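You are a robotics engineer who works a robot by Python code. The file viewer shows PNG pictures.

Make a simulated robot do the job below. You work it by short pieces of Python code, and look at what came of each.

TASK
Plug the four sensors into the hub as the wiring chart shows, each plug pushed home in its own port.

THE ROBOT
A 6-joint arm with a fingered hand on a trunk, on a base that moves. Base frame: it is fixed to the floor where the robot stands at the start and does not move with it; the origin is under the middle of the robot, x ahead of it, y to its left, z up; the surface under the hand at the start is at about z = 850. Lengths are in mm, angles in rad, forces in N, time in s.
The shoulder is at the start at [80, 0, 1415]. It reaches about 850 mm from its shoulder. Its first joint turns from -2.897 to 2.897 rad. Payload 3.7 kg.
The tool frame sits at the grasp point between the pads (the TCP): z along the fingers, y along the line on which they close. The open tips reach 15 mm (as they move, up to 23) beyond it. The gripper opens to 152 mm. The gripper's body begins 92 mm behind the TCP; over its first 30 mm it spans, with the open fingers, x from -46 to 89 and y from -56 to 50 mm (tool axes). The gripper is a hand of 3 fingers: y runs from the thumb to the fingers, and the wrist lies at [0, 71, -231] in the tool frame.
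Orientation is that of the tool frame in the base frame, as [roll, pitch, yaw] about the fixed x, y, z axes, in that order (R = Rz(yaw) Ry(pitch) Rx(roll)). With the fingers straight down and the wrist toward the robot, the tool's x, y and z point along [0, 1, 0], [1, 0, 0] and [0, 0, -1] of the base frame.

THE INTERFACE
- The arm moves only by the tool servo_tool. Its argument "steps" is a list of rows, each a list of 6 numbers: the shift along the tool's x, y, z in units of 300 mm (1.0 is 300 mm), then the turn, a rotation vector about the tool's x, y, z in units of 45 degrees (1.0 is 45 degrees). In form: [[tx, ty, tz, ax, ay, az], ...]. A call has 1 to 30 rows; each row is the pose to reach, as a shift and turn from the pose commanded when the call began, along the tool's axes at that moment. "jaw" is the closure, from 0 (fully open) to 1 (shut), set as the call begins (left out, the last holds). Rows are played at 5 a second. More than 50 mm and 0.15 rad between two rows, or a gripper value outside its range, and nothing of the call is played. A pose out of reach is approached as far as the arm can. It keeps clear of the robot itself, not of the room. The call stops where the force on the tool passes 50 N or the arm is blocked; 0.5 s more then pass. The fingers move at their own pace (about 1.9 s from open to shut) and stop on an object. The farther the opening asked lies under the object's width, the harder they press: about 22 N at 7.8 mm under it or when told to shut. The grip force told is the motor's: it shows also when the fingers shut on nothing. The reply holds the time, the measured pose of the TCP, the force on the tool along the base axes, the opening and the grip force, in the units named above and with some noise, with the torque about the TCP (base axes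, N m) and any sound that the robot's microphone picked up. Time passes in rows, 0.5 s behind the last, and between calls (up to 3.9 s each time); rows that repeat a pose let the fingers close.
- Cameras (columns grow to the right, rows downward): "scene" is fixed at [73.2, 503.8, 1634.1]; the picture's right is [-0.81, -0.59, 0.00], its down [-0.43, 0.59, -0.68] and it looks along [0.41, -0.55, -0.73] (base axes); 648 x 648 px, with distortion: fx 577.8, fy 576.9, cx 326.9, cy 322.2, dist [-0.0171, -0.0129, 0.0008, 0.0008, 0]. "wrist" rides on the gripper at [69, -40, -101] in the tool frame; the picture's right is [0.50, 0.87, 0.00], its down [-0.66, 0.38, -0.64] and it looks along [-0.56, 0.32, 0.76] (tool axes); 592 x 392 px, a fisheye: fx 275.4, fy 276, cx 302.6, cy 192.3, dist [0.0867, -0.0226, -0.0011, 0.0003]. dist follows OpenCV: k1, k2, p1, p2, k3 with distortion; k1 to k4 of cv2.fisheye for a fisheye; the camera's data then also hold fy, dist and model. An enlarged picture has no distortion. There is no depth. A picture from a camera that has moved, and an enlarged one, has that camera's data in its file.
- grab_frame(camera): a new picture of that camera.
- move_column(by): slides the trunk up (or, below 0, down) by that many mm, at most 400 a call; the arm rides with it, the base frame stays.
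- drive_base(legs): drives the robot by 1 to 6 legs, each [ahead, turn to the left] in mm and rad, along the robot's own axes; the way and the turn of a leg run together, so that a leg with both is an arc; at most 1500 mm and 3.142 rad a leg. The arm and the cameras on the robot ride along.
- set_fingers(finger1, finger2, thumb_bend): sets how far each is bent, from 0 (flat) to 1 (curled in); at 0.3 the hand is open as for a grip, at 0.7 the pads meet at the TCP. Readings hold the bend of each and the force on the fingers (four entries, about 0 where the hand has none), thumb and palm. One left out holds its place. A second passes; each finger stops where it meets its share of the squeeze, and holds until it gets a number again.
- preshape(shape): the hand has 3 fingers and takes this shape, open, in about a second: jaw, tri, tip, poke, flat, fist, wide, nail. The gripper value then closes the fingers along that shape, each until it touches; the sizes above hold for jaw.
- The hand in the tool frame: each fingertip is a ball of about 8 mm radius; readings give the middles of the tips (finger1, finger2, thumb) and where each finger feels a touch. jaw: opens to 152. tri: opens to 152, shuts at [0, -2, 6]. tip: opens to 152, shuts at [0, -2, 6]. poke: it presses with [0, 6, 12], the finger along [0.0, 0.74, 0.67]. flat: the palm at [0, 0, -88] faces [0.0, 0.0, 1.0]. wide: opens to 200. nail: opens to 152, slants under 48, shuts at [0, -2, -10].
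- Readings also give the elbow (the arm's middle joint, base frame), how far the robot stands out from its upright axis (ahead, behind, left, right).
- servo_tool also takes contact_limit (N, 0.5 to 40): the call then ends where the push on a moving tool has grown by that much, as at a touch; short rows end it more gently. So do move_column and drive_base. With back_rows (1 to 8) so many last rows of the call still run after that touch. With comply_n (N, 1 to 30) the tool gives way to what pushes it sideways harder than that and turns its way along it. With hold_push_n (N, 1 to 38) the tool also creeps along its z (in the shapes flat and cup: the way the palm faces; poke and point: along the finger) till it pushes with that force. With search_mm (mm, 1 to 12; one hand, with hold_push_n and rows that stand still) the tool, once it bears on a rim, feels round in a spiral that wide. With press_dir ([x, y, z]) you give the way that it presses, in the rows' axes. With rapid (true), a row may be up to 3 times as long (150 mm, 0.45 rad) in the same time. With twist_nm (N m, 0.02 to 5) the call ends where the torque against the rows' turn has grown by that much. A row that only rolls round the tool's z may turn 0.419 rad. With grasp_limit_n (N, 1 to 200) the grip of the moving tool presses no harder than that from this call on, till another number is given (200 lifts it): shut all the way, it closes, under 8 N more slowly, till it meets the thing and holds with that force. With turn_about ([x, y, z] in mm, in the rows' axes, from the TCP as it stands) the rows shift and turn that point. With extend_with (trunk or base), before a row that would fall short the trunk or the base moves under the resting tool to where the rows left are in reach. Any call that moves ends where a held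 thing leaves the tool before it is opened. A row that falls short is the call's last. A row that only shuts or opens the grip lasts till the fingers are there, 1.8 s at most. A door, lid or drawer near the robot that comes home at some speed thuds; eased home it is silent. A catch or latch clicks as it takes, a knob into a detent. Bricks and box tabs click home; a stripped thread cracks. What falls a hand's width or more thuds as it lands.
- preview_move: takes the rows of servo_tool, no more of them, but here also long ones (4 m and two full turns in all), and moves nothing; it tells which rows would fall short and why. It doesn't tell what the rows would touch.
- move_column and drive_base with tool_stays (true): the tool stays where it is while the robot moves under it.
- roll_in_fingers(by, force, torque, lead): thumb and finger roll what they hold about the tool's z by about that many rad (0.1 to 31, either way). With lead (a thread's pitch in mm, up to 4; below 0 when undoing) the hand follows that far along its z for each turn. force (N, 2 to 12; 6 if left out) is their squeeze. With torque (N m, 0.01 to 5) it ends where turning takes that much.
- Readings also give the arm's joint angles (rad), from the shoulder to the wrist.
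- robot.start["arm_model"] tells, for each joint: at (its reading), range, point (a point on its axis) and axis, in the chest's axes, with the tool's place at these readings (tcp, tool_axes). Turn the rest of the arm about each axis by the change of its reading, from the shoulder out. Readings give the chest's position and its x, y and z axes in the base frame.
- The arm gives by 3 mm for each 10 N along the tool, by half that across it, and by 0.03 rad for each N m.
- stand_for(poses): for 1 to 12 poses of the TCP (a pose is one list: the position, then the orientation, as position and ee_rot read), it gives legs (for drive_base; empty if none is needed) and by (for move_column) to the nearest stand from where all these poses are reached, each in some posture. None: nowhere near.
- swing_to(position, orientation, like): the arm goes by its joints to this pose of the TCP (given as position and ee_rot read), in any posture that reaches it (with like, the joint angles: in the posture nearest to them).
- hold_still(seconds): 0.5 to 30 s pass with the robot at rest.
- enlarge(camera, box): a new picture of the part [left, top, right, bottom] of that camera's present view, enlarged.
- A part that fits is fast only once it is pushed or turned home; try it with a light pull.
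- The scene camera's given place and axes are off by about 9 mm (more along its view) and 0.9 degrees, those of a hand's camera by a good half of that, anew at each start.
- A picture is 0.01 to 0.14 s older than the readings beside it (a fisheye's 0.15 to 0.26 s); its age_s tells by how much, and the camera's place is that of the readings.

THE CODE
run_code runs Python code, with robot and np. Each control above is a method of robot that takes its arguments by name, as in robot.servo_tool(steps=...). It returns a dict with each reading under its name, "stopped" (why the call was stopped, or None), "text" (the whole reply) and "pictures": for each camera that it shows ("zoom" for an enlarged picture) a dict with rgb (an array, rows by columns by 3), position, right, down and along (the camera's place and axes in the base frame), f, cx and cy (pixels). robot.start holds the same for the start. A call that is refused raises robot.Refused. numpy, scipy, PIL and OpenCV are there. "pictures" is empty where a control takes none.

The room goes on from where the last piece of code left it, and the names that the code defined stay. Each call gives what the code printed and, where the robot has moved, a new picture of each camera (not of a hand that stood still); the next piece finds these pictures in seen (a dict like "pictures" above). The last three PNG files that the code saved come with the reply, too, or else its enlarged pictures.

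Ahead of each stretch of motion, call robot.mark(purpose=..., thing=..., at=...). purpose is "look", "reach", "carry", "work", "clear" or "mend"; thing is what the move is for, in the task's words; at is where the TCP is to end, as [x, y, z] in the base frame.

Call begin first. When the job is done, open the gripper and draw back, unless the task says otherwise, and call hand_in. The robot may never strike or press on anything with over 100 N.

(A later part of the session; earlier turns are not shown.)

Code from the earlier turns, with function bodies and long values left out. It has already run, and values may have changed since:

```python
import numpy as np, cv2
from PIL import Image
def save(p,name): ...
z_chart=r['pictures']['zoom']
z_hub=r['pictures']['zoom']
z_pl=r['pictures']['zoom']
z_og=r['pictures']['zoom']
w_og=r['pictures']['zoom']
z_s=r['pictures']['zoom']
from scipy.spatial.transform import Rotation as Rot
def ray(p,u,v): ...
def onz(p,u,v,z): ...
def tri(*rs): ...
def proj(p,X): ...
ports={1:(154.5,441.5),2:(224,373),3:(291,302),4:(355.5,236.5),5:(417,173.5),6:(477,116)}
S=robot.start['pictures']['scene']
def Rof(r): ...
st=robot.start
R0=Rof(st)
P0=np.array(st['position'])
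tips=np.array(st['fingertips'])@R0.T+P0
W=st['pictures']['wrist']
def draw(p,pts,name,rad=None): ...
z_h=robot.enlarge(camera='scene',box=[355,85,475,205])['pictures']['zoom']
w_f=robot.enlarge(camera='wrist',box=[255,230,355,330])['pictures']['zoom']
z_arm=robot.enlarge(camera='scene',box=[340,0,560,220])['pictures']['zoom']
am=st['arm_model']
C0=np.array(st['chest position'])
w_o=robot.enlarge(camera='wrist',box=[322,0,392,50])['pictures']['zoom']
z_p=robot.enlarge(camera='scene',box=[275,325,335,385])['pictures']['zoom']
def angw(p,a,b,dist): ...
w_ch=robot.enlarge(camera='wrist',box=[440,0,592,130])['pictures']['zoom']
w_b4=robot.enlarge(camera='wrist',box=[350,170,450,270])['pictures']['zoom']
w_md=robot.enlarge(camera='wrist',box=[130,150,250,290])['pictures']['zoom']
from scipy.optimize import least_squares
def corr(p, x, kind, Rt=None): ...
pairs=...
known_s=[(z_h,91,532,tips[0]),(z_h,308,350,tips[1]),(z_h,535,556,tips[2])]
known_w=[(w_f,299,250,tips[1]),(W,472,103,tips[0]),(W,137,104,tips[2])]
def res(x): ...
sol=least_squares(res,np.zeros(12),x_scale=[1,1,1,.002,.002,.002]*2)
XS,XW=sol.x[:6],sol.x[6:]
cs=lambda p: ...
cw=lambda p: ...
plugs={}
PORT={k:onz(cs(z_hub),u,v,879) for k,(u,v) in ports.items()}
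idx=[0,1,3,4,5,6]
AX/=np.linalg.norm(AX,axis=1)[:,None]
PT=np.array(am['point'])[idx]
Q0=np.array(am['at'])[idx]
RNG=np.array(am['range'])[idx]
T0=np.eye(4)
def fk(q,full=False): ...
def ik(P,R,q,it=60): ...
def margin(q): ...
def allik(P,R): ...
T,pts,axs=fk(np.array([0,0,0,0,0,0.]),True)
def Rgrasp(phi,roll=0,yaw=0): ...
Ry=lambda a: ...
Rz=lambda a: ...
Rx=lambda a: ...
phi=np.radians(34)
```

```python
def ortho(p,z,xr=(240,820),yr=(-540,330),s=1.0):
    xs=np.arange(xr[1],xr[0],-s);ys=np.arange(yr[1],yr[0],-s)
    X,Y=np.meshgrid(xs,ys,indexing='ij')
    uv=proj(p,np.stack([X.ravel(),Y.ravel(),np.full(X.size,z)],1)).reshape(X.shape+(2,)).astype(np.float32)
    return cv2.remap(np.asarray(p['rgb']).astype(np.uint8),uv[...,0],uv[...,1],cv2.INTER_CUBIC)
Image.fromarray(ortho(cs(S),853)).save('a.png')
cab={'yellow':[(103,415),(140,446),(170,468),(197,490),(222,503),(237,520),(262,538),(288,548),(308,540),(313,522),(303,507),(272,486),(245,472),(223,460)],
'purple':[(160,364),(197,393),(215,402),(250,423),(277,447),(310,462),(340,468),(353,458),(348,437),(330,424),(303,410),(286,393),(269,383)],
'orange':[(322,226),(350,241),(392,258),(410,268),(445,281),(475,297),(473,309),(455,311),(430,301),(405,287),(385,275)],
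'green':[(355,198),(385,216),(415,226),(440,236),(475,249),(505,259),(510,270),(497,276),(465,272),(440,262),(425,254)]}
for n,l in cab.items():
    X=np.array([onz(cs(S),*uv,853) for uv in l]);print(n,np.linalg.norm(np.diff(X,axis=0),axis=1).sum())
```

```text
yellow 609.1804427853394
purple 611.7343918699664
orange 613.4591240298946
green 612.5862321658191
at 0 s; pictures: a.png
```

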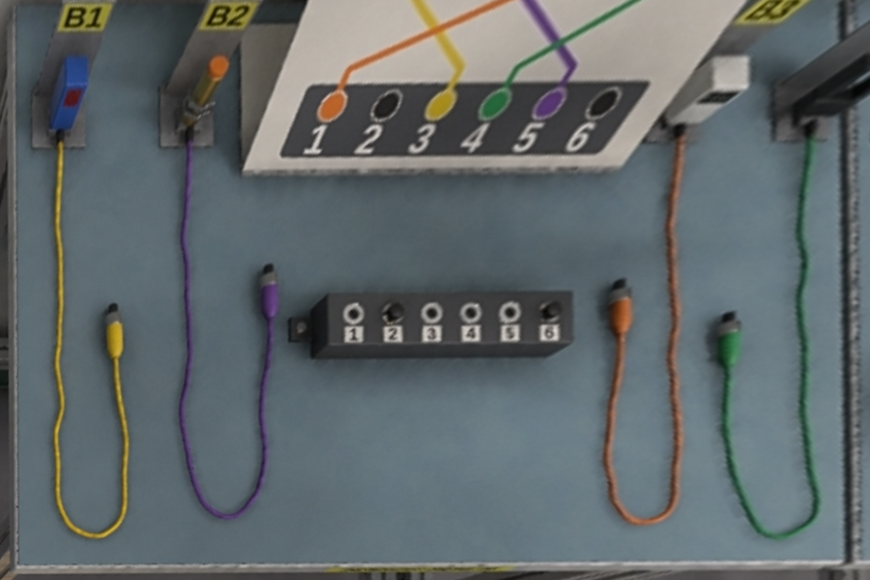

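```python
from scipy.interpolate import CubicSpline, PchipInterpolator
ZT=850.5
last=st
def qof(r): return np.array(r['joint angles'])[idx]
def pose(r): return np.array(r['position'],float),Rof(r)
CMD=[P0.copy(),R0.copy()]
def rows_of(poses,ref=None):
    Pc,Rc=ref or CMD;out=[];prev=np.zeros(3)
    for P,R in poses:
        rv=Rot.from_matrix(Rc.T@R).as_rotvec();a=np.linalg.norm(rv)
        if a>2.5:
            alt=rv*(1-2*np.pi/a)
            if np.linalg.norm(alt-prev)<np.linalg.norm(rv-prev): rv=alt
        prev=rv
        out.append([float(x) for x in np.r_[Rc.T@(P-Pc)/300,rv/(np.pi/4)]])
    return out
def resample(dense,dl=42,da=0.125,ease=True,nmin=1):
    c=[0]
    for (a,A),(b,B) in zip(dense[:-1],dense[1:]):
        c.append(c[-1]+max(np.linalg.norm(b-a)/dl,Rot.from_matrix(A.T@B).magnitude()/da,1e-9))
    c=np.array(c);L=c[-1]
    if ease and L>2.5:
        n=int(np.ceil(L+1.6));w=np.ones(n);w[0]=.5;w[-1]=.3;w[-2]=.65
    else: n=max(nmin,int(np.ceil(L)));w=np.ones(n)
    s=np.cumsum(w)/w.sum()*L;out=[]
    for x in s:
        i=min(np.searchsorted(c,x,side='right')-1,len(dense)-2);t=min(1,(x-c[i])/(c[i+1]-c[i]))
        (a,A),(b,B)=dense[i],dense[i+1]
        out.append((a+(b-a)*t,A@Rot.from_rotvec(t*Rot.from_matrix(A.T@B).as_rotvec()).as_matrix()))
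    return out
def line(a,b,n=40):
    rv=Rot.from_matrix(a[1].T@b[1]).as_rotvec()
    return [(a[0]+(b[0]-a[0])*t,a[1]@Rot.from_rotvec(t*rv).as_matrix()) for t in np.linspace(0,1,n)]
def track(poses,q,C):
    Q=[]
    for P,R in poses:
        q,e=ik(P-C,R,q);Q.append(np.r_[q,e])
    return np.array(Q)
BODY=[((0,0,-115),52),((0,30,-178),40),((0,71,-231),55),((69,-40,-101),22),((0,0,5),25)]
def clear(P,R):
    tb=min((P+R@np.array(c))[2]-r-ZT for c,r in BODY)
    n=np.array([-np.cos(.511),0,np.sin(.511)])
    ch=min((P+R@np.array(c)-[649,0,851])@n-r for c,r in BODY)
    return tb,ch
def show(poses,q,C):
    Q=track(poses,q,C)
    for (P,R),qq in zip(poses,Q): print(P.round(0),'z',R[:,2].round(2),'q',qq[:6].round(2),'e%.3f m%.2f'%(qq[6],margin(qq[:6])),'clr %.0f %.0f'%clear(P,R))
    return Q
def tipz(r): return 15-(85-np.sqrt(85**2-(46-r)**2))
PHI=np.radians(33)
def grasp_pose(tail,tip,phi=PHI,s=38,r=17.9,zc=ZT+8):
    a=(tip-tail)*[1,1,0];a/=np.linalg.norm(a);R=Rgrasp(phi,0,np.arctan2(a[1],a[0]))
    M=tip-a*s;M[2]=zc
    return M-R@np.array([0,r/2,tipz(r)]),R
Pg,Rg=grasp_pose(*plugs['purple'])
Ppre=Pg+[-12,0,42]
qA=[q for q in allik(Ppre-C0,Rg) if q[4]<0][0];print(Pg,qA)
qs=qof(st)
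dense=[]
for t in np.linspace(0,1,120):
    T=fk(qs+(qA-qs)*t);dense.append((T[:3,3]+C0,T[:3,:3]))
path=resample(dense,da=.14)
print(len(path));Q=show(path,qs,C0)
# segment lengths of plug
for uv in [(136,204),(188,240),(340,345),(405,388),(453,422)]: print(onz(cw(w_o),*uv,858))
```

```text
[508.26  63.7  871.57] [-0.29 -0.26  1.59 -2.54 -0.43 -0.59]
25
[ 489. -360. 1055.] z [-0.   -0.05 -1.  ] q [ 0.62  1.32  0.07 -0.48 -1.92 -0.69] e0.000 m0.04 clr 174 212
[ 501. -368. 1033.] z [ 0.   -0.16 -0.99] q [ 0.58  1.25  0.14 -0.57 -1.85 -0.68] e0.000 m0.11 clr 152 190
[ 514. -373. 1014.] z [ 0.02 -0.26 -0.97] q [ 0.54  1.18  0.2  -0.66 -1.78 -0.68] e0.000 m0.17 clr 134 170
[ 528. -376.  999.] z [ 0.06 -0.35 -0.94] q [ 0.5   1.15  0.19 -0.75 -1.68 -0.64] e0.000 m0.15 clr 119 151
[ 542. -375.  987.] z [ 0.1  -0.43 -0.9 ] q [ 0.46  1.13  0.12 -0.84 -1.57 -0.58] e0.000 m0.09 clr 107 132
[ 557. -372.  977.] z [ 0.15 -0.49 -0.86] q [ 0.42  1.12  0.05 -0.95 -1.47 -0.5 ] e0.000 m0.02 clr 97 115
[ 571. -365.  970.] z [ 0.21 -0.55 -0.81] q [ 0.38  1.11 -0.01 -1.06 -1.38 -0.42] e0.000 m-0.05 clr 90 98
[ 585. -354.  964.] z [ 0.27 -0.59 -0.76] q [ 0.34  1.1  -0.08 -1.18 -1.31 -0.33] e0.000 m-0.11 clr 84 83
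[ 598. -341.  960.] z [ 0.34 -0.61 -0.71] q [ 0.3   1.09 -0.14 -1.31 -1.26 -0.23] e0.000 m-0.18 clr 81 69
[ 611. -323.  957.] z [ 0.41 -0.62 -0.67] q [ 0.26  1.08 -0.21 -1.45 -1.23 -0.14] e0.000 m-0.24 clr 78 57
[ 621. -303.  954.] z [ 0.48 -0.62 -0.62] q [ 0.22  1.07 -0.27 -1.59 -1.22 -0.04] e0.000 m-0.31 clr 76 46
[ 630. -279.  953.] z [ 0.55 -0.6  -0.58] q [ 0.18  1.05 -0.34 -1.72 -1.22  0.05] e0.000 m-0.37 clr 74 38
[ 636. -253.  951.] z [ 0.62 -0.57 -0.54] q [ 0.15  1.04 -0.4  -1.86 -1.25  0.14] e0.000 m-0.44 clr 73 32
[ 639. -224.  950.] z [ 0.68 -0.53 -0.51] q [ 0.11  1.03 -0.47 -1.99 -1.28  0.21] e0.000 m-0.50 clr 72 28
[ 640. -194.  949.] z [ 0.73 -0.48 -0.48] q [ 0.07  1.02 -0.53 -2.1  -1.33  0.26] e0.000 m-0.57 clr 71 27
[ 637. -162.  947.] z [ 0.78 -0.43 -0.46] q [ 0.03  1.   -0.6  -2.21 -1.39  0.3 ] e0.000 m-0.63 clr 69 28
[ 631. -129.  945.] z [ 0.81 -0.36 -0.45] q [-0.01  0.99 -0.66 -2.32 -1.46  0.32] e0.000 m-0.70 clr 67 32
[621. -97. 942.] z [ 0.84 -0.3  -0.45] q [-0.05  0.98 -0.73 -2.41 -1.53  0.33] e0.000 m-0.76 clr 64 39
[608. -65. 938.] z [ 0.86 -0.23 -0.45] q [-0.09  0.96 -0.79 -2.5  -1.6   0.32] e0.000 m-0.83 clr 60 49
[591. -34. 934.] z [ 0.87 -0.17 -0.46] q [-0.13  0.95 -0.86 -2.59 -1.68  0.29] e0.000 m-0.89 clr 56 61
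[571.  -5. 929.] z [ 0.88 -0.11 -0.47] q [-0.17  0.94 -0.92 -2.67 -1.74  0.25] e0.000 m-0.96 clr 51 76
[548.  21. 924.] z [ 0.87 -0.05 -0.49] q [-0.21  0.92 -0.99 -2.74 -1.81  0.2 ] e0.000 m-1.03 clr 46 94
[523.  45. 919.] z [ 0.86 -0.   -0.52] q [-0.25  0.9  -1.06 -2.82 -1.87  0.13] e0.000 m-1.09 clr 41 113
[505.  58. 915.] z [ 0.84  0.02 -0.54] q [-0.27  0.89 -1.1  -2.86 -1.9   0.08] e0.000 m-1.14 clr 37 127
[496.  64. 914.] z [ 0.84  0.03 -0.54] q [-0.28  0.89 -1.12 -2.88 -1.92  0.06] e0.000 m-1.16 clr 35 134
[ 483.1  -284.91  858.  ]
[ 491.22 -284.62  858.  ]
[ 515.89 -283.69  858.  ]
[ 526.75 -283.11  858.  ]
[ 535.12 -282.88  858.  ]
at 0 s; pictures: none, as the robot has not moved
```

```python
def ik(P,R,q,it=60):
    q=np.array(q,float)
    for i in range(it):
        q[2]=max(q[2],0.02)
        T,pts,axs=fk(q,True)
        e=np.r_[(P-T[:3,3])/300,Rot.from_matrix(R@T[:3,:3].T).as_rotvec()]
        if np.linalg.norm(e)<1e-4:break
        J=np.vstack([np.cross(axs,T[:3,3]-pts).T/300,axs.T])
        dq=J.T@np.linalg.solve(J@J.T+1e-4*np.eye(6),e)
        q+=dq*min(1,0.2/np.abs(dq).max())
    return q,np.linalg.norm(e)
def jpath(qa,qb,C,n=120):
    out=[]
    for t in np.linspace(0,1,n):
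        T=fk(qa+(qb-qa)*t);out.append((T[:3,3]+C,T[:3,:3]))
    return out
def withpos(dense,pts,ts=None):
    ts=ts if ts is not None else np.linspace(0,1,len(pts))
    sp=CubicSpline(ts,np.array(pts,float),bc_type='natural')
    return [(sp(t),R) for t,(P,R) in zip(np.linspace(0,1,len(dense)),dense)]
d=withpos(jpath(qs,qA,C0),[P0,[530,-275,1015],[535,-70,985],Ppre])
path=resample(d,da=.14);print(len(path));Q=show(path,qs,C0)
rows=rows_of(path)
r=robot.preview_move(steps=rows);print(r['text'])
```

```text
25
[ 487. -352. 1062.] z [-0.   -0.05 -1.  ] q [ 0.7   5.44 -0.14 -1.63 -2.92  4.18] e4.070 m-3.28 clr 182 217
[ 495. -346. 1054.] z [ 0.   -0.16 -0.99] q [ 0.63  7.23  0.44 -2.93 -3.08  2.81] e1.730 m-5.07 clr 174 207
[ 502. -339. 1046.] z [ 0.02 -0.26 -0.97] q [ 0.5   7.19  0.93 -0.78 -2.15  5.32] e0.000 m-5.03 clr 166 197
[ 508. -332. 1039.] z [ 0.06 -0.35 -0.94] q [ 0.44  7.11  1.05 -0.87 -2.09  5.28] e0.000 m-4.94 clr 159 187
[ 514. -322. 1032.] z [ 0.1  -0.43 -0.9 ] q [ 0.39  7.02  1.15 -0.95 -2.03  5.25] e0.000 m-4.86 clr 152 178
[ 520. -310. 1026.] z [ 0.15 -0.49 -0.86] q [ 0.33  6.94  1.24 -1.02 -1.95  5.23] e0.000 m-4.77 clr 146 170
[ 525. -295. 1021.] z [ 0.21 -0.55 -0.81] q [ 0.28  6.85  1.32 -1.09 -1.87  5.22] e0.000 m-4.69 clr 141 163
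[ 529. -278. 1016.] z [ 0.27 -0.59 -0.76] q [ 0.22  6.77  1.4  -1.15 -1.79  5.22] e0.000 m-4.61 clr 136 157
[ 533. -257. 1012.] z [ 0.34 -0.61 -0.71] q [ 0.16  6.69  1.46 -1.21 -1.71  5.22] e0.000 m-4.52 clr 132 151
[ 536. -233. 1008.] z [ 0.41 -0.62 -0.67] q [ 0.09  6.61  1.52 -1.26 -1.63  5.23] e0.000 m-4.45 clr 129 147
[ 538. -207. 1005.] z [ 0.48 -0.62 -0.62] q [ 0.03  6.54  1.56 -1.32 -1.56  5.24] e0.000 m-4.37 clr 126 144
[ 539. -180. 1002.] z [ 0.55 -0.6  -0.58] q [-0.04  6.47  1.59 -1.39 -1.49  5.26] e0.000 m-4.31 clr 123 141
[ 539. -152.  999.] z [ 0.62 -0.57 -0.54] q [-0.11  6.41  1.61 -1.45 -1.42  5.28] e0.000 m-4.24 clr 120 139
[ 539. -124.  995.] z [ 0.68 -0.53 -0.51] q [-0.17  6.35  1.63 -1.51 -1.36  5.3 ] e0.000 m-4.19 clr 117 137
[537. -98. 991.] z [ 0.73 -0.48 -0.48] q [-0.23  6.3   1.63 -1.57 -1.29  5.31] e0.000 m-4.14 clr 113 136
[535. -73. 986.] z [ 0.78 -0.43 -0.46] q [-0.27  6.25  1.63 -1.64 -1.21  5.33] e0.000 m-4.09 clr 108 136
[532. -50. 979.] z [ 0.81 -0.36 -0.45] q [-0.31  6.21  1.63 -1.7  -1.13  5.35] e0.000 m-4.05 clr 102 135
[529. -30. 972.] z [ 0.84 -0.3  -0.45] q [-0.33  6.17  1.63 -1.78 -1.04  5.36] e0.000 m-4.00 clr 94 134
[524. -11. 964.] z [ 0.86 -0.23 -0.45] q [-0.34  6.13  1.62 -1.86 -0.94  5.39] e0.000 m-3.97 clr 86 134
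[519.   6. 955.] z [ 0.87 -0.17 -0.46] q [-0.34  6.1   1.62 -1.95 -0.84  5.42] e0.000 m-3.94 clr 77 134
[514.  21. 945.] z [ 0.88 -0.11 -0.47] q [-0.33  6.07  1.61 -2.06 -0.73  5.46] e0.000 m-3.91 clr 67 134
[508.  36. 935.] z [ 0.87 -0.05 -0.49] q [-0.32  6.05  1.6  -2.19 -0.63  5.52] e0.000 m-3.89 clr 57 134
[502.  50. 924.] z [ 0.86 -0.   -0.52] q [-0.3   6.03  1.6  -2.35 -0.52  5.59] e0.000 m-3.87 clr 46 134
[498.  60. 917.] z [ 0.84  0.02 -0.54] q [-0.29  6.03  1.59 -2.47 -0.46  5.66] e0.000 m-3.86 clr 39 134
[496.  64. 914.] z [ 0.84  0.03 -0.54] q [-0.29  6.02  1.59 -2.54 -0.43  5.69] e0.000 m-3.86 clr 35 134
would fall short: row 1, 2, 3, 4, 5, 6, 7, 8, 9, 10, 11, 12, 13, 14, 15, 16, 17, 18, 19, 20, 21, 22, 23, 24, 25 (row 1: joint 3 at its end (1 is at the shoulder); short by 4.0 mm and 0.052 rad; another posture of the arm reaches the last pose; with extend_with the robot looks for a place from which the rows are in reach)
fingertips at the last pose, as now bent (base frame): [[482.0, -11.0, 875.0], [476.0, 135.0, 875.0], [547.0, 65.0, 981.0]]
at 0 s; pictures: scene, wrist
```

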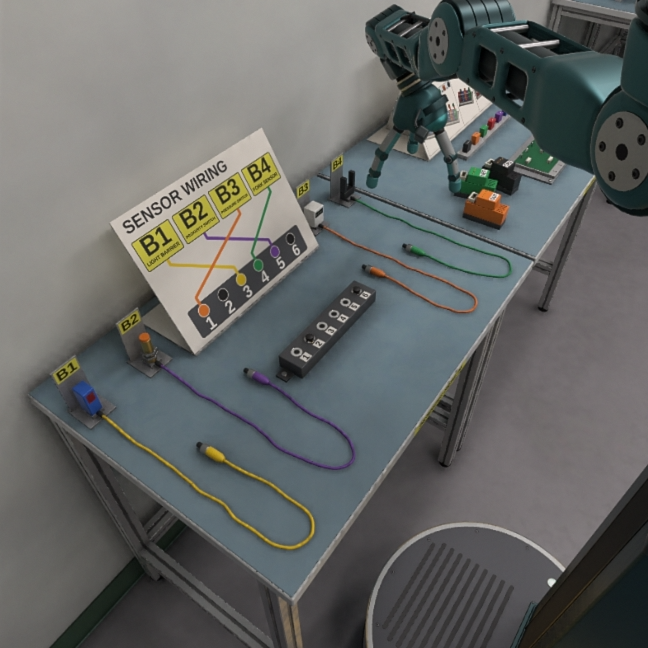

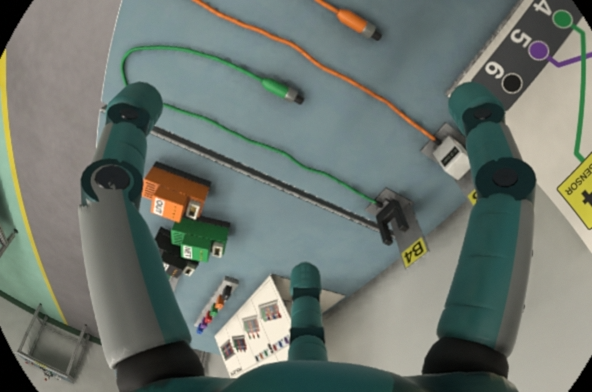

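```python
def jbez(qa,qb,off,C,n=150):
    qm=(qa+qb)/2+np.array(off);out=[];qq=[]
    for t in np.linspace(0,1,n):
        q=(1-t)**2*qa+2*t*(1-t)*qm+t*t*qb;T=fk(q);out.append((T[:3,3]+C,T[:3,:3]));qq.append(q)
    return out,np.array(qq)
def anchor(dense,start):
    dP=start[0]-dense[0][0];dR=Rot.from_matrix(start[1]@dense[0][1].T).as_rotvec();n=len(dense)
    return [(P+dP*(1-i/(n-1)),Rot.from_rotvec(dR*(1-i/(n-1))).as_matrix()@R) for i,(P,R) in enumerate(dense)]
d,qq=jbez(qs,qA,[-0.12,-0.2,0.75,0,-0.25,0],C0)
d=anchor(d,CMD)
path=resample(d,da=.14);print(len(path));Q=show(path,qq[3],C0)
rows=rows_of(path)
r=robot.preview_move(steps=rows);print(r['text'])
```

```text
26
[ 494. -359. 1057.] z [ 0.01 -0.05 -1.  ] q [ 0.62  1.3   0.13 -0.48 -1.95 -0.7 ] e0.000 m0.05 clr 177 209
[ 514. -366. 1042.] z [ 0.03 -0.17 -0.99] q [ 0.57  1.22  0.27 -0.56 -1.92 -0.7 ] e0.002 m0.09 clr 162 184
[ 532. -370. 1031.] z [ 0.07 -0.27 -0.96] q [ 0.53  1.17  0.3  -0.64 -1.83 -0.67] e0.000 m0.18 clr 150 162
[ 550. -370. 1022.] z [ 0.11 -0.37 -0.92] q [ 0.48  1.08  0.43 -0.73 -1.79 -0.67] e0.000 m0.21 clr 142 142
[ 566. -368. 1017.] z [ 0.17 -0.45 -0.88] q [ 0.43  1.    0.55 -0.82 -1.75 -0.67] e0.000 m0.26 clr 137 125
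[ 581. -362. 1014.] z [ 0.22 -0.53 -0.82] q [ 0.39  0.92  0.65 -0.91 -1.7  -0.67] e0.000 m0.31 clr 135 111
[ 594. -353. 1015.] z [ 0.29 -0.59 -0.75] q [ 0.34  0.84  0.76 -1.   -1.64 -0.66] e0.000 m0.37 clr 135 100
[ 605. -341. 1017.] z [ 0.36 -0.64 -0.68] q [ 0.3   0.76  0.85 -1.09 -1.58 -0.66] e0.000 m0.42 clr 138 92
[ 614. -326. 1022.] z [ 0.42 -0.67 -0.61] q [ 0.26  0.69  0.94 -1.18 -1.53 -0.66] e0.000 m0.48 clr 143 86
[ 621. -308. 1027.] z [ 0.49 -0.68 -0.54] q [ 0.21  0.61  1.02 -1.28 -1.46 -0.65] e0.000 m0.54 clr 149 82
[ 626. -287. 1033.] z [ 0.56 -0.68 -0.47] q [ 0.17  0.54  1.1  -1.37 -1.4  -0.65] e0.000 m0.61 clr 155 81
[ 629. -264. 1039.] z [ 0.63 -0.66 -0.4 ] q [ 0.13  0.47  1.17 -1.46 -1.34 -0.64] e0.000 m0.67 clr 162 81
[ 630. -238. 1045.] z [ 0.69 -0.63 -0.35] q [ 0.09  0.4   1.24 -1.55 -1.27 -0.64] e0.000 m0.74 clr 166 82
[ 630. -211. 1049.] z [ 0.75 -0.59 -0.3 ] q [ 0.05  0.33  1.3  -1.64 -1.2  -0.63] e0.000 m0.81 clr 169 84
[ 628. -182. 1051.] z [ 0.8  -0.54 -0.26] q [ 0.01  0.26  1.35 -1.73 -1.13 -0.63] e0.000 m0.87 clr 166 87
[ 624. -153. 1050.] z [ 0.85 -0.48 -0.24] q [-0.02  0.2   1.4  -1.82 -1.06 -0.63] e0.000 m0.94 clr 154 90
[ 618. -123. 1047.] z [ 0.88 -0.41 -0.23] q [-0.06  0.14  1.44 -1.91 -0.99 -0.62] e0.000 m0.96 clr 144 94
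[ 610.  -94. 1041.] z [ 0.91 -0.34 -0.23] q [-0.09  0.08  1.48 -1.99 -0.92 -0.62] e0.000 m0.87 clr 134 97
[ 600.  -65. 1031.] z [ 0.93 -0.27 -0.25] q [-0.12  0.03  1.51 -2.07 -0.85 -0.61] e0.000 m0.79 clr 124 101
[ 588.  -37. 1018.] z [ 0.94 -0.2  -0.27] q [-0.15 -0.03  1.53 -2.16 -0.78 -0.61] e0.000 m0.71 clr 115 105
[ 574.  -11. 1002.] z [ 0.94 -0.14 -0.31] q [-0.18 -0.08  1.56 -2.24 -0.71 -0.61] e0.000 m0.63 clr 106 109
[558.  12. 983.] z [ 0.93 -0.08 -0.36] q [-0.21 -0.13  1.57 -2.31 -0.64 -0.6 ] e0.000 m0.55 clr 98 114
[539.  33. 961.] z [ 0.91 -0.03 -0.42] q [-0.24 -0.17  1.58 -2.39 -0.57 -0.6 ] e0.000 m0.47 clr 84 120
[518.  50. 938.] z [ 0.88  0.01 -0.48] q [-0.26 -0.22  1.59 -2.47 -0.5  -0.59] e0.000 m0.40 clr 60 126
[503.  60. 921.] z [ 0.85  0.03 -0.52] q [-0.28 -0.25  1.59 -2.51 -0.45 -0.59] e0.000 m0.35 clr 43 131
[496.  64. 914.] z [ 0.84  0.03 -0.54] q [-0.29 -0.26  1.59 -2.54 -0.43 -0.59] e0.000 m0.33 clr 35 134
every row is in reach
fingertips at the last pose, as now bent (base frame): [[482.0, -11.0, 875.0], [476.0, 135.0, 875.0], [547.0, 65.0, 981.0]]
at 0 s; pictures: scene, wrist
```

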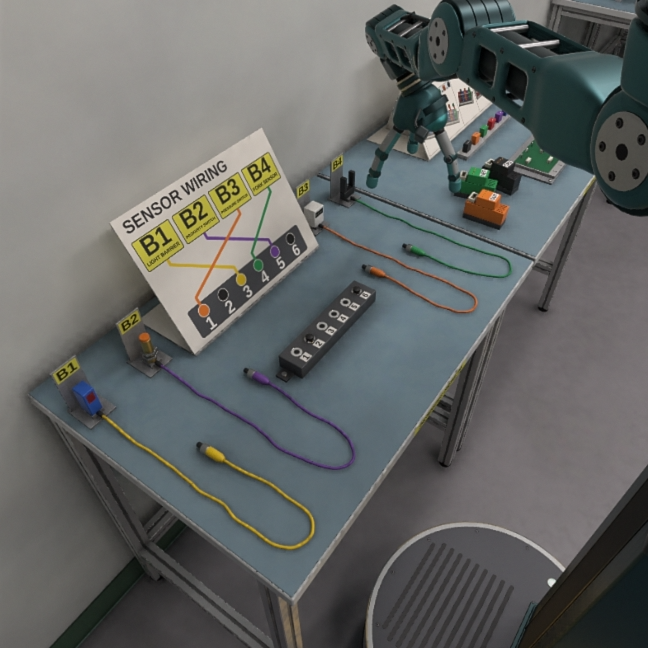

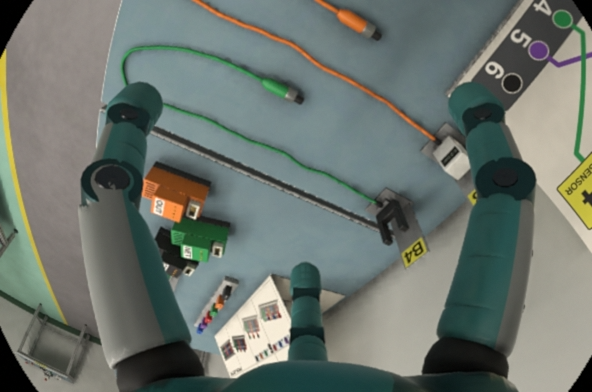

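```python
n=len(d)
d2=[(P+np.array([-60,0,-20])*np.sin(np.pi*i/(n-1))**2,R) for i,(P,R) in enumerate(d)]
path=resample(d2,da=.14);Q=track(path,qq[3],C0);print(len(path),min(margin(q[:6]) for q in Q))
LOG=[]
def brief(r):
    print('stopped',r['stopped']);print(r['text'])
def go(poses,check=True,**kw):
    global last
    rows=rows_of(poses)
    if check:
        pv=robot.preview_move(steps=rows)
        if 'every row is in reach' not in pv['text']: raise Exception(pv['text'])
    r=robot.servo_tool(steps=rows,**kw);last=r;LOG.append(r)
    if r['stopped'] is None and not any(k in kw for k in('hold_push_n','comply_n')): CMD[:]=[poses[-1][0].copy(),poses[-1][1].copy()]
    else: CMD[:]=list(pose(r))
    brief(r);P,R=pose(r);print('err',P-poses[-1][0],np.degrees(Rot.from_matrix(R@poses[-1][1].T).as_rotvec()))
    return r
robot.mark(purpose='reach',thing='purple plug of sensor B2',at=[float(x) for x in Pg])
r=go(path,jaw=0.80)
```

```text
26 -5.179023463613076
Traceback (most recent call last):
  File "code14", line 20, in <module>
    r=go(path,jaw=0.80)
  File "code14", line 13, in go
    if 'every row is in reach' not in pv['text']: raise Exception(pv['text'])
                                                  ^^^^^^^^^^^^^^^^^^^^^^^^^^^
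Exception: would fall short: row 4, 5, 6, 7, 8, 9, 10, 11, 12, 13, 14, 15, 16, 17, 18, 19, 20, 21, 22, 23, 24, 25, 26 (row 4: joint 3 at its end (1 is at the shoulder); short by 15.0 mm and 0.14 rad; another posture of the arm reaches the last pose; with extend_with the robot looks for a place from which the rows are in reach)
fingertips at the last pose, as now bent (base frame): [[482.0, -11.0, 875.0], [476.0, 135.0, 875.0], [547.0, 65.0, 981.0]]
at 0 s; pictures: scene, wrist
```

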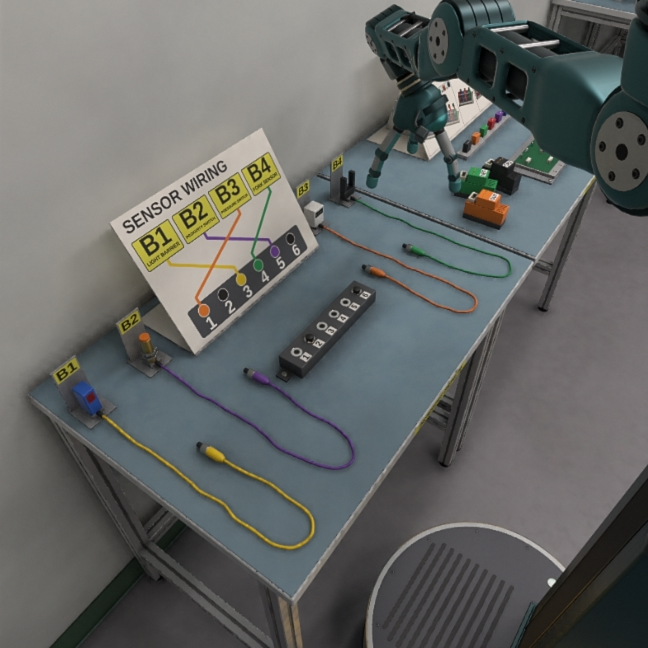

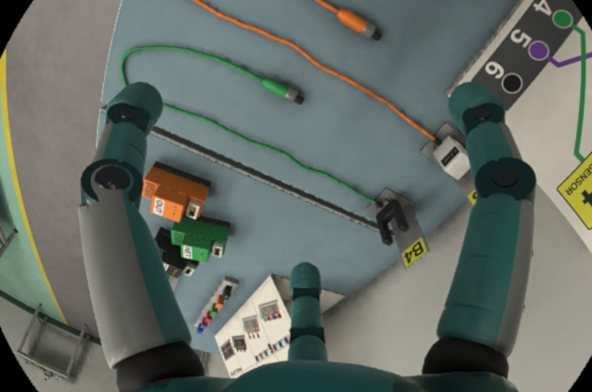

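```python
def bump(t,a=0.25): return 0 if t<a else np.sin(np.pi*(t-a)/(1-a))**2
d2=[(P+np.array([-45,0,-25])*bump(i/(n-1)),R) for i,(P,R) in enumerate(d)]
path=resample(d2,da=.14);Q=track(path[3:],qq[30],C0);print(len(path),min(margin(q[:6]) for q in Q))
robot.mark(purpose='reach',thing='purple plug of sensor B2',at=[float(x) for x in Pg])
r=go(path,jaw=0.80)
```

```text
26 0.21263109552251946
stopped None
t: 5.8
position: [496.9, 63.5, 913.4]
ee_rot: [-2.148, 0.0, -1.53]
ft_force: [-0.2, -0.8, 0.9]
torque: [-0.01, -0.02, -0.03]
gripper_width: 30.7
finger_force: 0.0
shape: jaw
bend: [0.62, 0.62, 0.62]
finger forces: [0.1, 0.0, 0.0, 0.0, 0.1, 0.0]
fingertips: [[20.9, 11.4, 6.0], [-19.5, 12.9, 5.5], [-0.3, -22.1, 5.9]]
joint angles: [-0.284, -0.26, 0.0, 1.595, -2.529, -0.431, -0.599]
elbow: [28.3, -16.8, 1077.0]
joints allow a turn about the tool's z of: [5.76, 0.0]
trunk travel left (down, up): [-775.0, 65.0]
robot x, y, heading: [1.1, 0.9, 0.003]
stands out: [526.0, 268.0, 304.0, 304.0]
chest position: [0.2, 0.1, 1414.2]
chest axes: [[1.0, 0.0, 0.0], [0.0, 1.0, 0.0], [0.0, 0.0, 1.0]]
err [ 0.64 -0.21 -0.17] [-0.    0.07 -0.04]
at 6 s; pictures: scene, wrist
```

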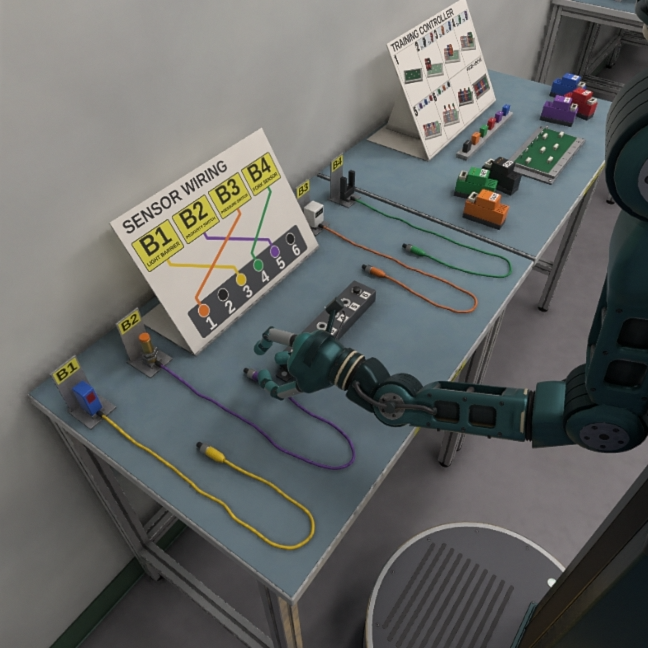

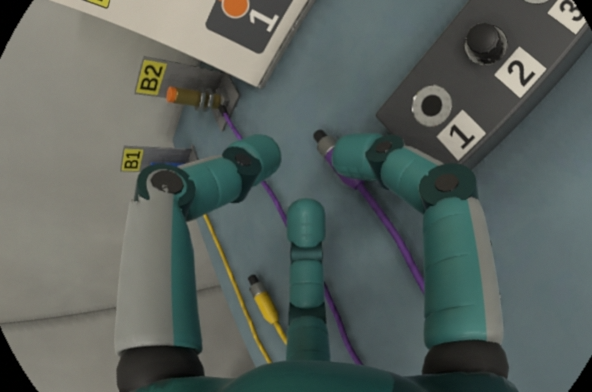

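```python
r1=last;P1,R1=pose(r1)
s1=robot.enlarge(camera='scene',box=[235,305,343,413])['pictures']['zoom']
w1=robot.enlarge(camera='wrist',box=[290,90,490,230])['pictures']['zoom']
w1b=robot.enlarge(camera='wrist',box=[120,120,340,260])['pictures']['zoom']
t1=np.array(r1['fingertips'])@R1.T+P1
draw(cs(s1),t1,'a.png',8);draw(cw(w1),t1,'b.png',8);draw(cw(w1b),t1,'c.png',8)
```

```text
at 6 s; pictures: a.png, b.png, c.png
```

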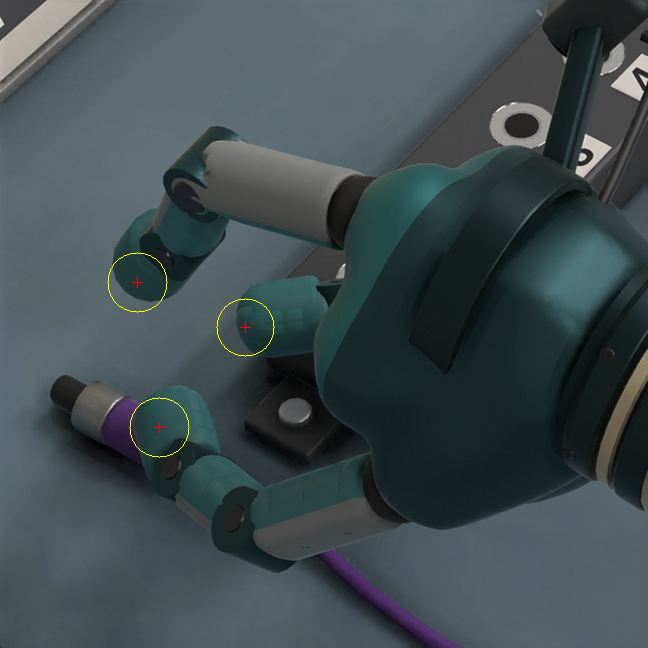

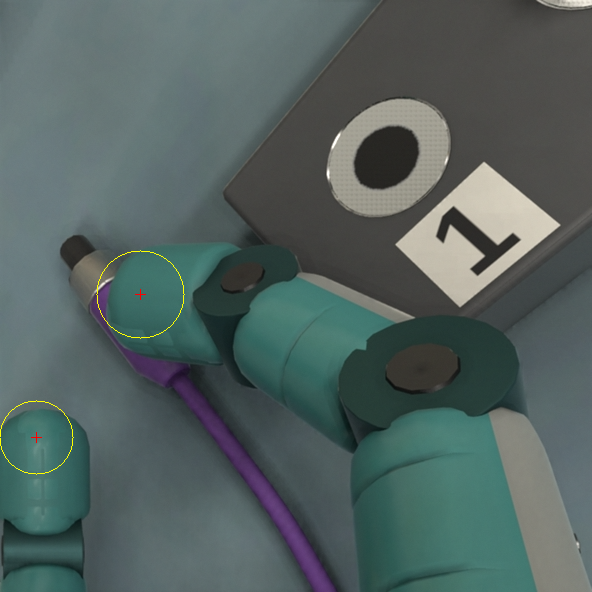

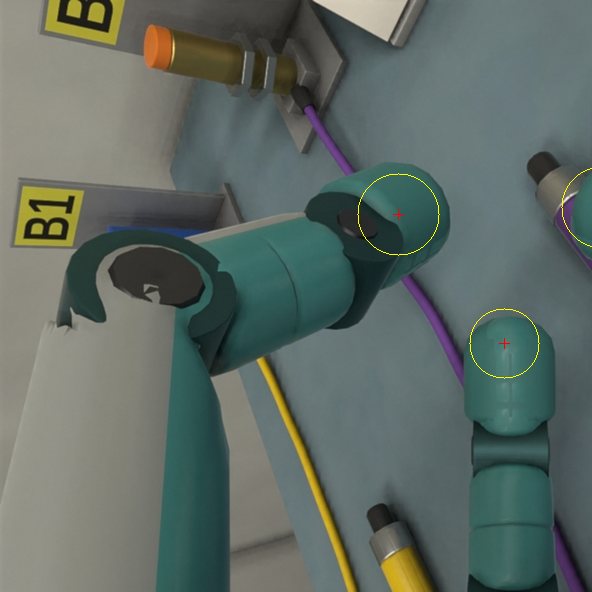

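```python
def fpt(ang,r,z,off):
    e=np.array([np.cos(ang),np.sin(ang),0]);n=np.array([-np.sin(ang),np.cos(ang),0])
    return e*r+n*off+[0,0,z]
a1,a2,a3=np.radians([30,150,270])
def fitj(obs):
    def f(x):
        out=[]
        for p,u,v,ang,sg in obs:
            X=P1+R1@fpt(ang,x[0],x[1],sg*x[2]);o,d=ray(p,u,v);out+=list(np.cross(X-o,d))
        return out
    s=least_squares(f,[40,-20,10]);return s.x,np.abs(s.fun).max()
print('distal',fitj([(cw(w1),243,277,a1,-1),(cw(w1b),357,222,a3,1),(cs(s1),173,469,a2,1),(cs(s1),160,255,a3,-1)]))
print('middle',fitj([(cw(w1),422,367,a1,-1),(cw(w1b),156,277,a3,1),(cs(s1),234,517,a2,1),(cs(s1),187,195,a3,-1)]))
print('port1',tri(ray(cw(w1),387,157),ray(cs(z_hub),154.5,441.5)))
print('hub corner',tri(ray(cw(w1),224,192),ray(cs(z_hub),58,463)))
print('tail',tri(ray(cw(w1),177,378),ray(cs(z_pl),481,179)))
print('tip',tri(ray(cw(w1),74,246),ray(cs(z_pl),350,107)))
print('screw',onz(cs(z_p),98,523,858),[onz(cs(z_p),*uv,854.5) for uv in [(10,547),(125,613),(201,520)]])
```

```text
distal (array([ 36.96, -21.95,  11.24]), np.float64(4.5971886534310755))
middle (array([ 51.64, -41.91,   5.03]), np.float64(3.385241524238495))
port1 (array([485.49,   1.28, 889.26]), [np.float64(0.06276032419168659), np.float64(0.06276032419192051)])
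hub corner (array([506.4 ,  23.75, 885.4 ]), [np.float64(0.2667742581167793), np.float64(0.266774258116664)])
tail (array([495.17,  66.19, 863.4 ]), [np.float64(0.5838101269299616), np.float64(0.583810126929796)])
tip (array([545.73,  68.78, 863.41]), [np.float64(0.7426125978387562), np.float64(0.7426125978389349)])
screw [490.07  31.81 858.  ] [array([500.25,  41.73, 854.5 ]), array([477.22,  41.4 , 854.5 ]), array([479.02,  19.59, 854.5 ])]
at 6 s; pictures: none, as the robot has not moved
```

```python
w1c=robot.enlarge(camera='wrist',box=[400,0,560,160])['pictures']['zoom'];save(w1c,'a.png')
w1d=robot.enlarge(camera='wrist',box=[110,0,320,180])['pictures']['zoom'];save(w1d,'b.png')
s1b=robot.enlarge(camera='scene',box=[40,285,220,435])['pictures']['zoom'];save(s1b,'c.png')
```

```text
at 6 s; pictures: a.png, b.png, c.png
```

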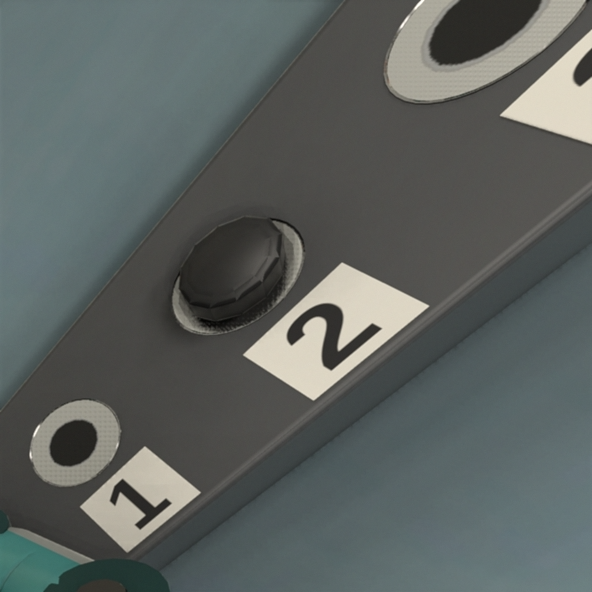

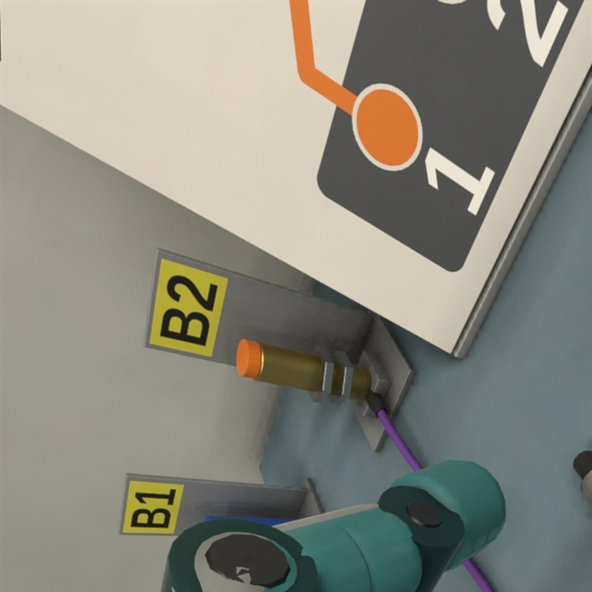

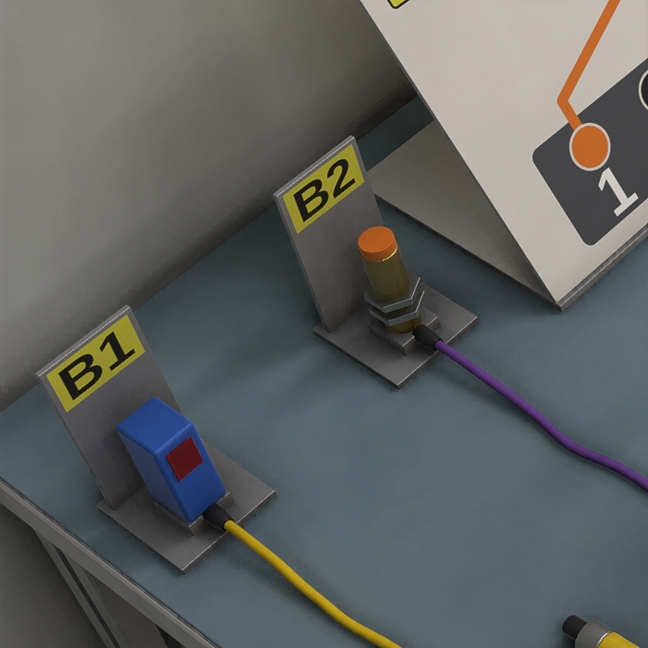

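```python
OBS=[] # (name, pic, u, v, cam key) ; key 's' or pose id
def add(n,p,u,v,k,sig=1.0): OBS.append((n,p,u,v,k,sig))
names=['ch3','ch4','ch5','ch6','port4','port5','B4TL','B4TR','B4BL','B4BR','B4e','OUT','NET','o_tail','o_tip','g_tail','g_tip']
for nme,(a,b) in zip(names,pairs):
    sg=2.5 if nme[:2] in('o_','g_') else 1.2
    add(nme,*a,'s',sg);add(nme,*b,0,sg)
for nme,a,b in [('L1A',(z_p,264,356),(w1,395,244)),('L1B',(z_p,326,291),(w1,484,162)),('L1C',(z_p,400,332),(w1,560,225)),('L1D',(z_p,339,397),(w1,461,307)),
 ('L2A',(z_p,404,211),(w1c,243,355)),('L2B',(z_p,464,149),(w1c,342,262)),('L2C',(z_p,538,188),(w1c,430,306)),('L2D',(z_p,478,250),(w1c,313,401)),('L3A',(z_p,539,73),(w1c,499,115)),
 ('port1',(z_p,233,289.5),(w1,387,157)),
 ('B2TL',(s1b,282,196),(w1d,151,343)),('B2TR',(s1b,353,145),(w1d,161,259)),('B2BR',(s1b,365,181),(w1d,229,278)),('B2BL',(s1b,297,233),(w1d,211,357)),
 ('B1TL',(s1b,47,379),(w1d,124,532)),('B1TR',(s1b,128,316),(w1d,129,480)),('B1BR',(s1b,145,350),(w1d,184,483)),('B1BL',(s1b,67,413),(w1d,175,533)),
 ('ch1',(s1b,589.5,146.5),(w1d,387,127)),('B2e',(s1b,438,343),(w1d,381,413)),('y_tip',(z_pl,96,508),(w1b,378,513)),('p_tail',(z_pl,481,179),(w1,177,378)),('p_tip',(z_pl,350,107),(w1,74,246))]:
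    sg=3 if nme[:2] in('p_','y_') else 1.2
    add(nme,*a,'s',sg);add(nme,*b,1,sg)
add('port3',z_hub,291,302,'s');add('y_tail',z_pl,236,596,'s',2.5)
POSES={0:(P0,R0),1:(P1,R1)}
# hand-fixed observations: (group, pose id, pic, u, v, cam, finger angle, side)
HOBS=[('d1',1,w1,243,277,1,a1,-1),('d1',1,w1b,357,222,1,a3,1),('d1',1,s1,173,469,'s',a2,1),('d1',1,s1,160,255,'s',a3,-1),
('m1',1,w1,422,367,1,a1,-1),('m1',1,w1b,156,277,1,a3,1),('m1',1,s1,234,517,'s',a2,1),('m1',1,s1,187,195,'s',a3,-1)]
ZG={'hub':lambda n:n.startswith('port') or n[0]=='L','chart':lambda n:n.startswith('ch'),'T':lambda n:n[0]=='B' and n[2]=='T','Bt':lambda n:n[0]=='B' and n[2]=='B','e':lambda n:n[0]=='B' and n[2]=='e','plug':lambda n:n[1]=='_'}
EXTRA=[]
def ba(usehand=True,verbose=True):
    global XS,XW,PTS,HG,ZV,DP
    nm=sorted({o[0] for o in OBS});ni={n:i for i,n in enumerate(nm)};pk=sorted(POSES);zg=list(ZG)
    hg=sorted({h[0] for h in HOBS})
    X0=[]
    for n in nm:
        rs=[ray(cs(o[1]) if o[4]=='s' else cw(o[1]),o[2],o[3]) for o in OBS if o[0]==n]
        X0.append(tri(*rs)[0] if len(rs)>1 else rs[0][0]+rs[0][1]*((879 if ZG['hub'](n) else 858)-rs[0][0][2])/rs[0][1][2])
    def axes(p):
        A=np.stack([p['right'],p['down'],p['along']],1);U,_,Vt=np.linalg.svd(A);return U@Vt
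    AO=[axes(o[1]) for o in OBS];AH=[axes(h[2]) for h in HOBS]
    def unpack(x):
        i=12;dp={k:x[i+6*j:i+6*j+6] for j,k in enumerate(pk)};i+=6*len(pk)
        X=x[i:i+3*len(nm)].reshape(-1,3);i+=3*len(nm);zv=dict(zip(zg,x[i:i+len(zg)]));i+=len(zg)
        return x[:6],x[6:12],dp,X,zv,dict(zip(hg,x[i:].reshape(-1,3)))
    def f(x):
        xs,xw,dp,X,zv,H=unpack(x)
        r=list(xs[:3]/[5,5,8])+list(xs[3:]/0.012)+list(xw[:3]/[3,3,4])+list(xw[3:]/0.006)
        Rs=Rot.from_rotvec(xs[3:]).as_matrix();Rw=Rot.from_rotvec(xw[3:]).as_matrix()
        Rd={k:Rot.from_rotvec(dp[k][3:]).as_matrix() for k in pk}
        for k in pk: r+=list(dp[k][:3]/0.4)+list(dp[k][3:]/0.002)
        def pj(p,A,k,Y):
            xx,RR=(xs,Rs) if k=='s' else (xw,Rw)
            if k!='s': Y=Rd[k].T@(Y-POSES[k][0]-dp[k][:3])+POSES[k][0]
            c=RR.T@(A.T@(Y-p['position'])-xx[:3])
            return np.array([p['f']*c[0]/c[2]+p['cx'],p['f']*c[1]/c[2]+p['cy']])
        for o,A in zip(OBS,AO): r+=list((pj(o[1],A,o[4],X[ni[o[0]]])-o[2:4])/o[5])
        for h,A in zip(HOBS,AH):
            k=h[1];g=H[h[0]];Y=POSES[k][0]+dp[k][:3]+Rd[k]@POSES[k][1]@fpt(h[6],g[0],g[1],h[7]*g[2])
            r+=list((pj(h[2],A,h[5],Y)-h[3:5])/(3 if usehand else 300))
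        for g in zg:
            for n in nm:
                if ZG[g](n): r.append((X[ni[n]][2]-zv[g])/0.3)
        for p,u,v,Y in known_s:
            o,d=ray(corr(p,xs,0),u,v);r+=list(np.cross(Y-o,d)/4)
        for e in EXTRA: r+=list(e(dict(zip(nm,X)),zv))
        return np.array(r)
    x0=np.r_[XS,XW,np.zeros(6*len(pk)),np.ravel(X0),[879,900,949,925,861,858][:len(zg)],np.tile([40,-30,10],len(hg))]
    s=least_squares(f,x0,x_scale='jac')
    XS,XW,DP,X,ZV,HG=unpack(s.x);PTS=dict(zip(nm,X))
    if verbose:
        print('cost',2*s.cost,len(s.fun)-len(s.x),'XS',XS[:3],np.degrees(XS[3:]),'XW',XW[:3],np.degrees(XW[3:]));print({k:round(float(v),1) for k,v in ZV.items()},HG)
        print({k:(v[:3].round(1),np.degrees(v[3:]).round(2)) for k,v in DP.items()})
        i=12+6*len(pk);rr=s.fun[i:i+2*len(OBS)].reshape(-1,2)
        print('worst',[(o[0],o[4],e.round(1)) for o,e in zip(OBS,rr) if np.abs(e).max()>2]);print('hand',s.fun[i+2*len(OBS):i+2*len(OBS)+2*len(HOBS)].round(1))
        print({n:PTS[n].round(1) for n in nm if n.startswith('port') or n[1]=='_'})
    return s
s=ba(False);s=ba(True)
```

```text
cost 35.44357201675196 91 XS [ 5.34 -1.44 -8.88] [0.55 0.52 0.67] XW [-1.37 -1.5  -1.6 ] [0.22 0.34 0.16]
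{'hub': 877.7, 'chart': 900.1, 'T': 949.1, 'Bt': 923.4, 'e': 858.5, 'plug': 855.7} {'d1': array([ 38.08, -17.77,  12.44]), 'm1': array([ 53.98, -42.46,   9.47])}
{0: (array([ 0., -0., -0.]), array([ 0.03, -0.  , -0.05])), 1: (array([ 0. , -0. ,  0.1]), array([-0.06,  0.02,  0.03]))}
worst []
hand [-0.1  0.1 -0.1 -0.1  0.  -0.1 -0.  -0.  -0.1  0.  -0.1  0.  -0.  -0.  -0.  -0. ]
{'g_tail': array([ 449.4, -387.7,  855.7]), 'g_tip': array([ 501.6, -388.2,  855.7]), 'o_tail': array([ 483. , -281.5,  855.7]), 'o_tip': array([ 534.9, -279. ,  855.7]), 'p_tail': array([499.9,  68.7, 855.7]), 'p_tip': array([552.5,  70.9, 855.7]), 'port1': array([491.9,  -0. , 877.6]), 'port3': array([492.4, -75.7, 877.7]), 'port4': array([ 492.5, -113.8,  877.6]), 'port5': array([ 492.5, -151.4,  877.7]), 'y_tail': array([461.3, 224.9, 855.7]), 'y_tip': array([513.2, 227.4, 855.7])}
cost 179.1467254897166 91 XS [  4.28  -1.98 -11.47] [0.62 0.65 0.85] XW [-4.36  0.12 -5.35] [0.27 0.32 0.36]
{'hub': 882.0, 'chart': 904.7, 'T': 953.6, 'Bt': 928.0, 'e': 863.3, 'plug': 860.1} {'d1': array([ 38.45, -19.58,  12.31]), 'm1': array([ 54.75, -44.49,   8.95])}
{0: (array([0.1, 0.2, 0.1]), array([ 0.03, -0.02, -0.04])), 1: (array([-0. , -0.1, -0.1]), array([-0.05,  0.03,  0.03]))}
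worst []
hand [-3.2  4.7 -5.3 -5.1  2.3 -3.5 -2.5  0.4  2.4 -0.6  3.3  0.8 -0.5  2.6  0.5  0.7]
{'g_tail': array([ 446.4, -387.2,  860.1]), 'g_tip': array([ 498.6, -387.9,  860.1]), 'o_tail': array([ 480.3, -281.3,  860.1]), 'o_tip': array([ 532.3, -278.9,  860.1]), 'p_tail': array([498.4,  69. , 860.1]), 'p_tip': array([551. ,  71. , 860.1]), 'port1': array([490.2,   0.3, 881.9]), 'port3': array([490.4, -75.4, 882. ]), 'port4': array([ 490.4, -113.6,  881.9]), 'port5': array([ 490.3, -151.2,  882. ]), 'y_tail': array([460.4, 225. , 860.1]), 'y_tip': array([512.2, 227.4, 860.2])}
at 6 s; pictures: none, as the robot has not moved
```

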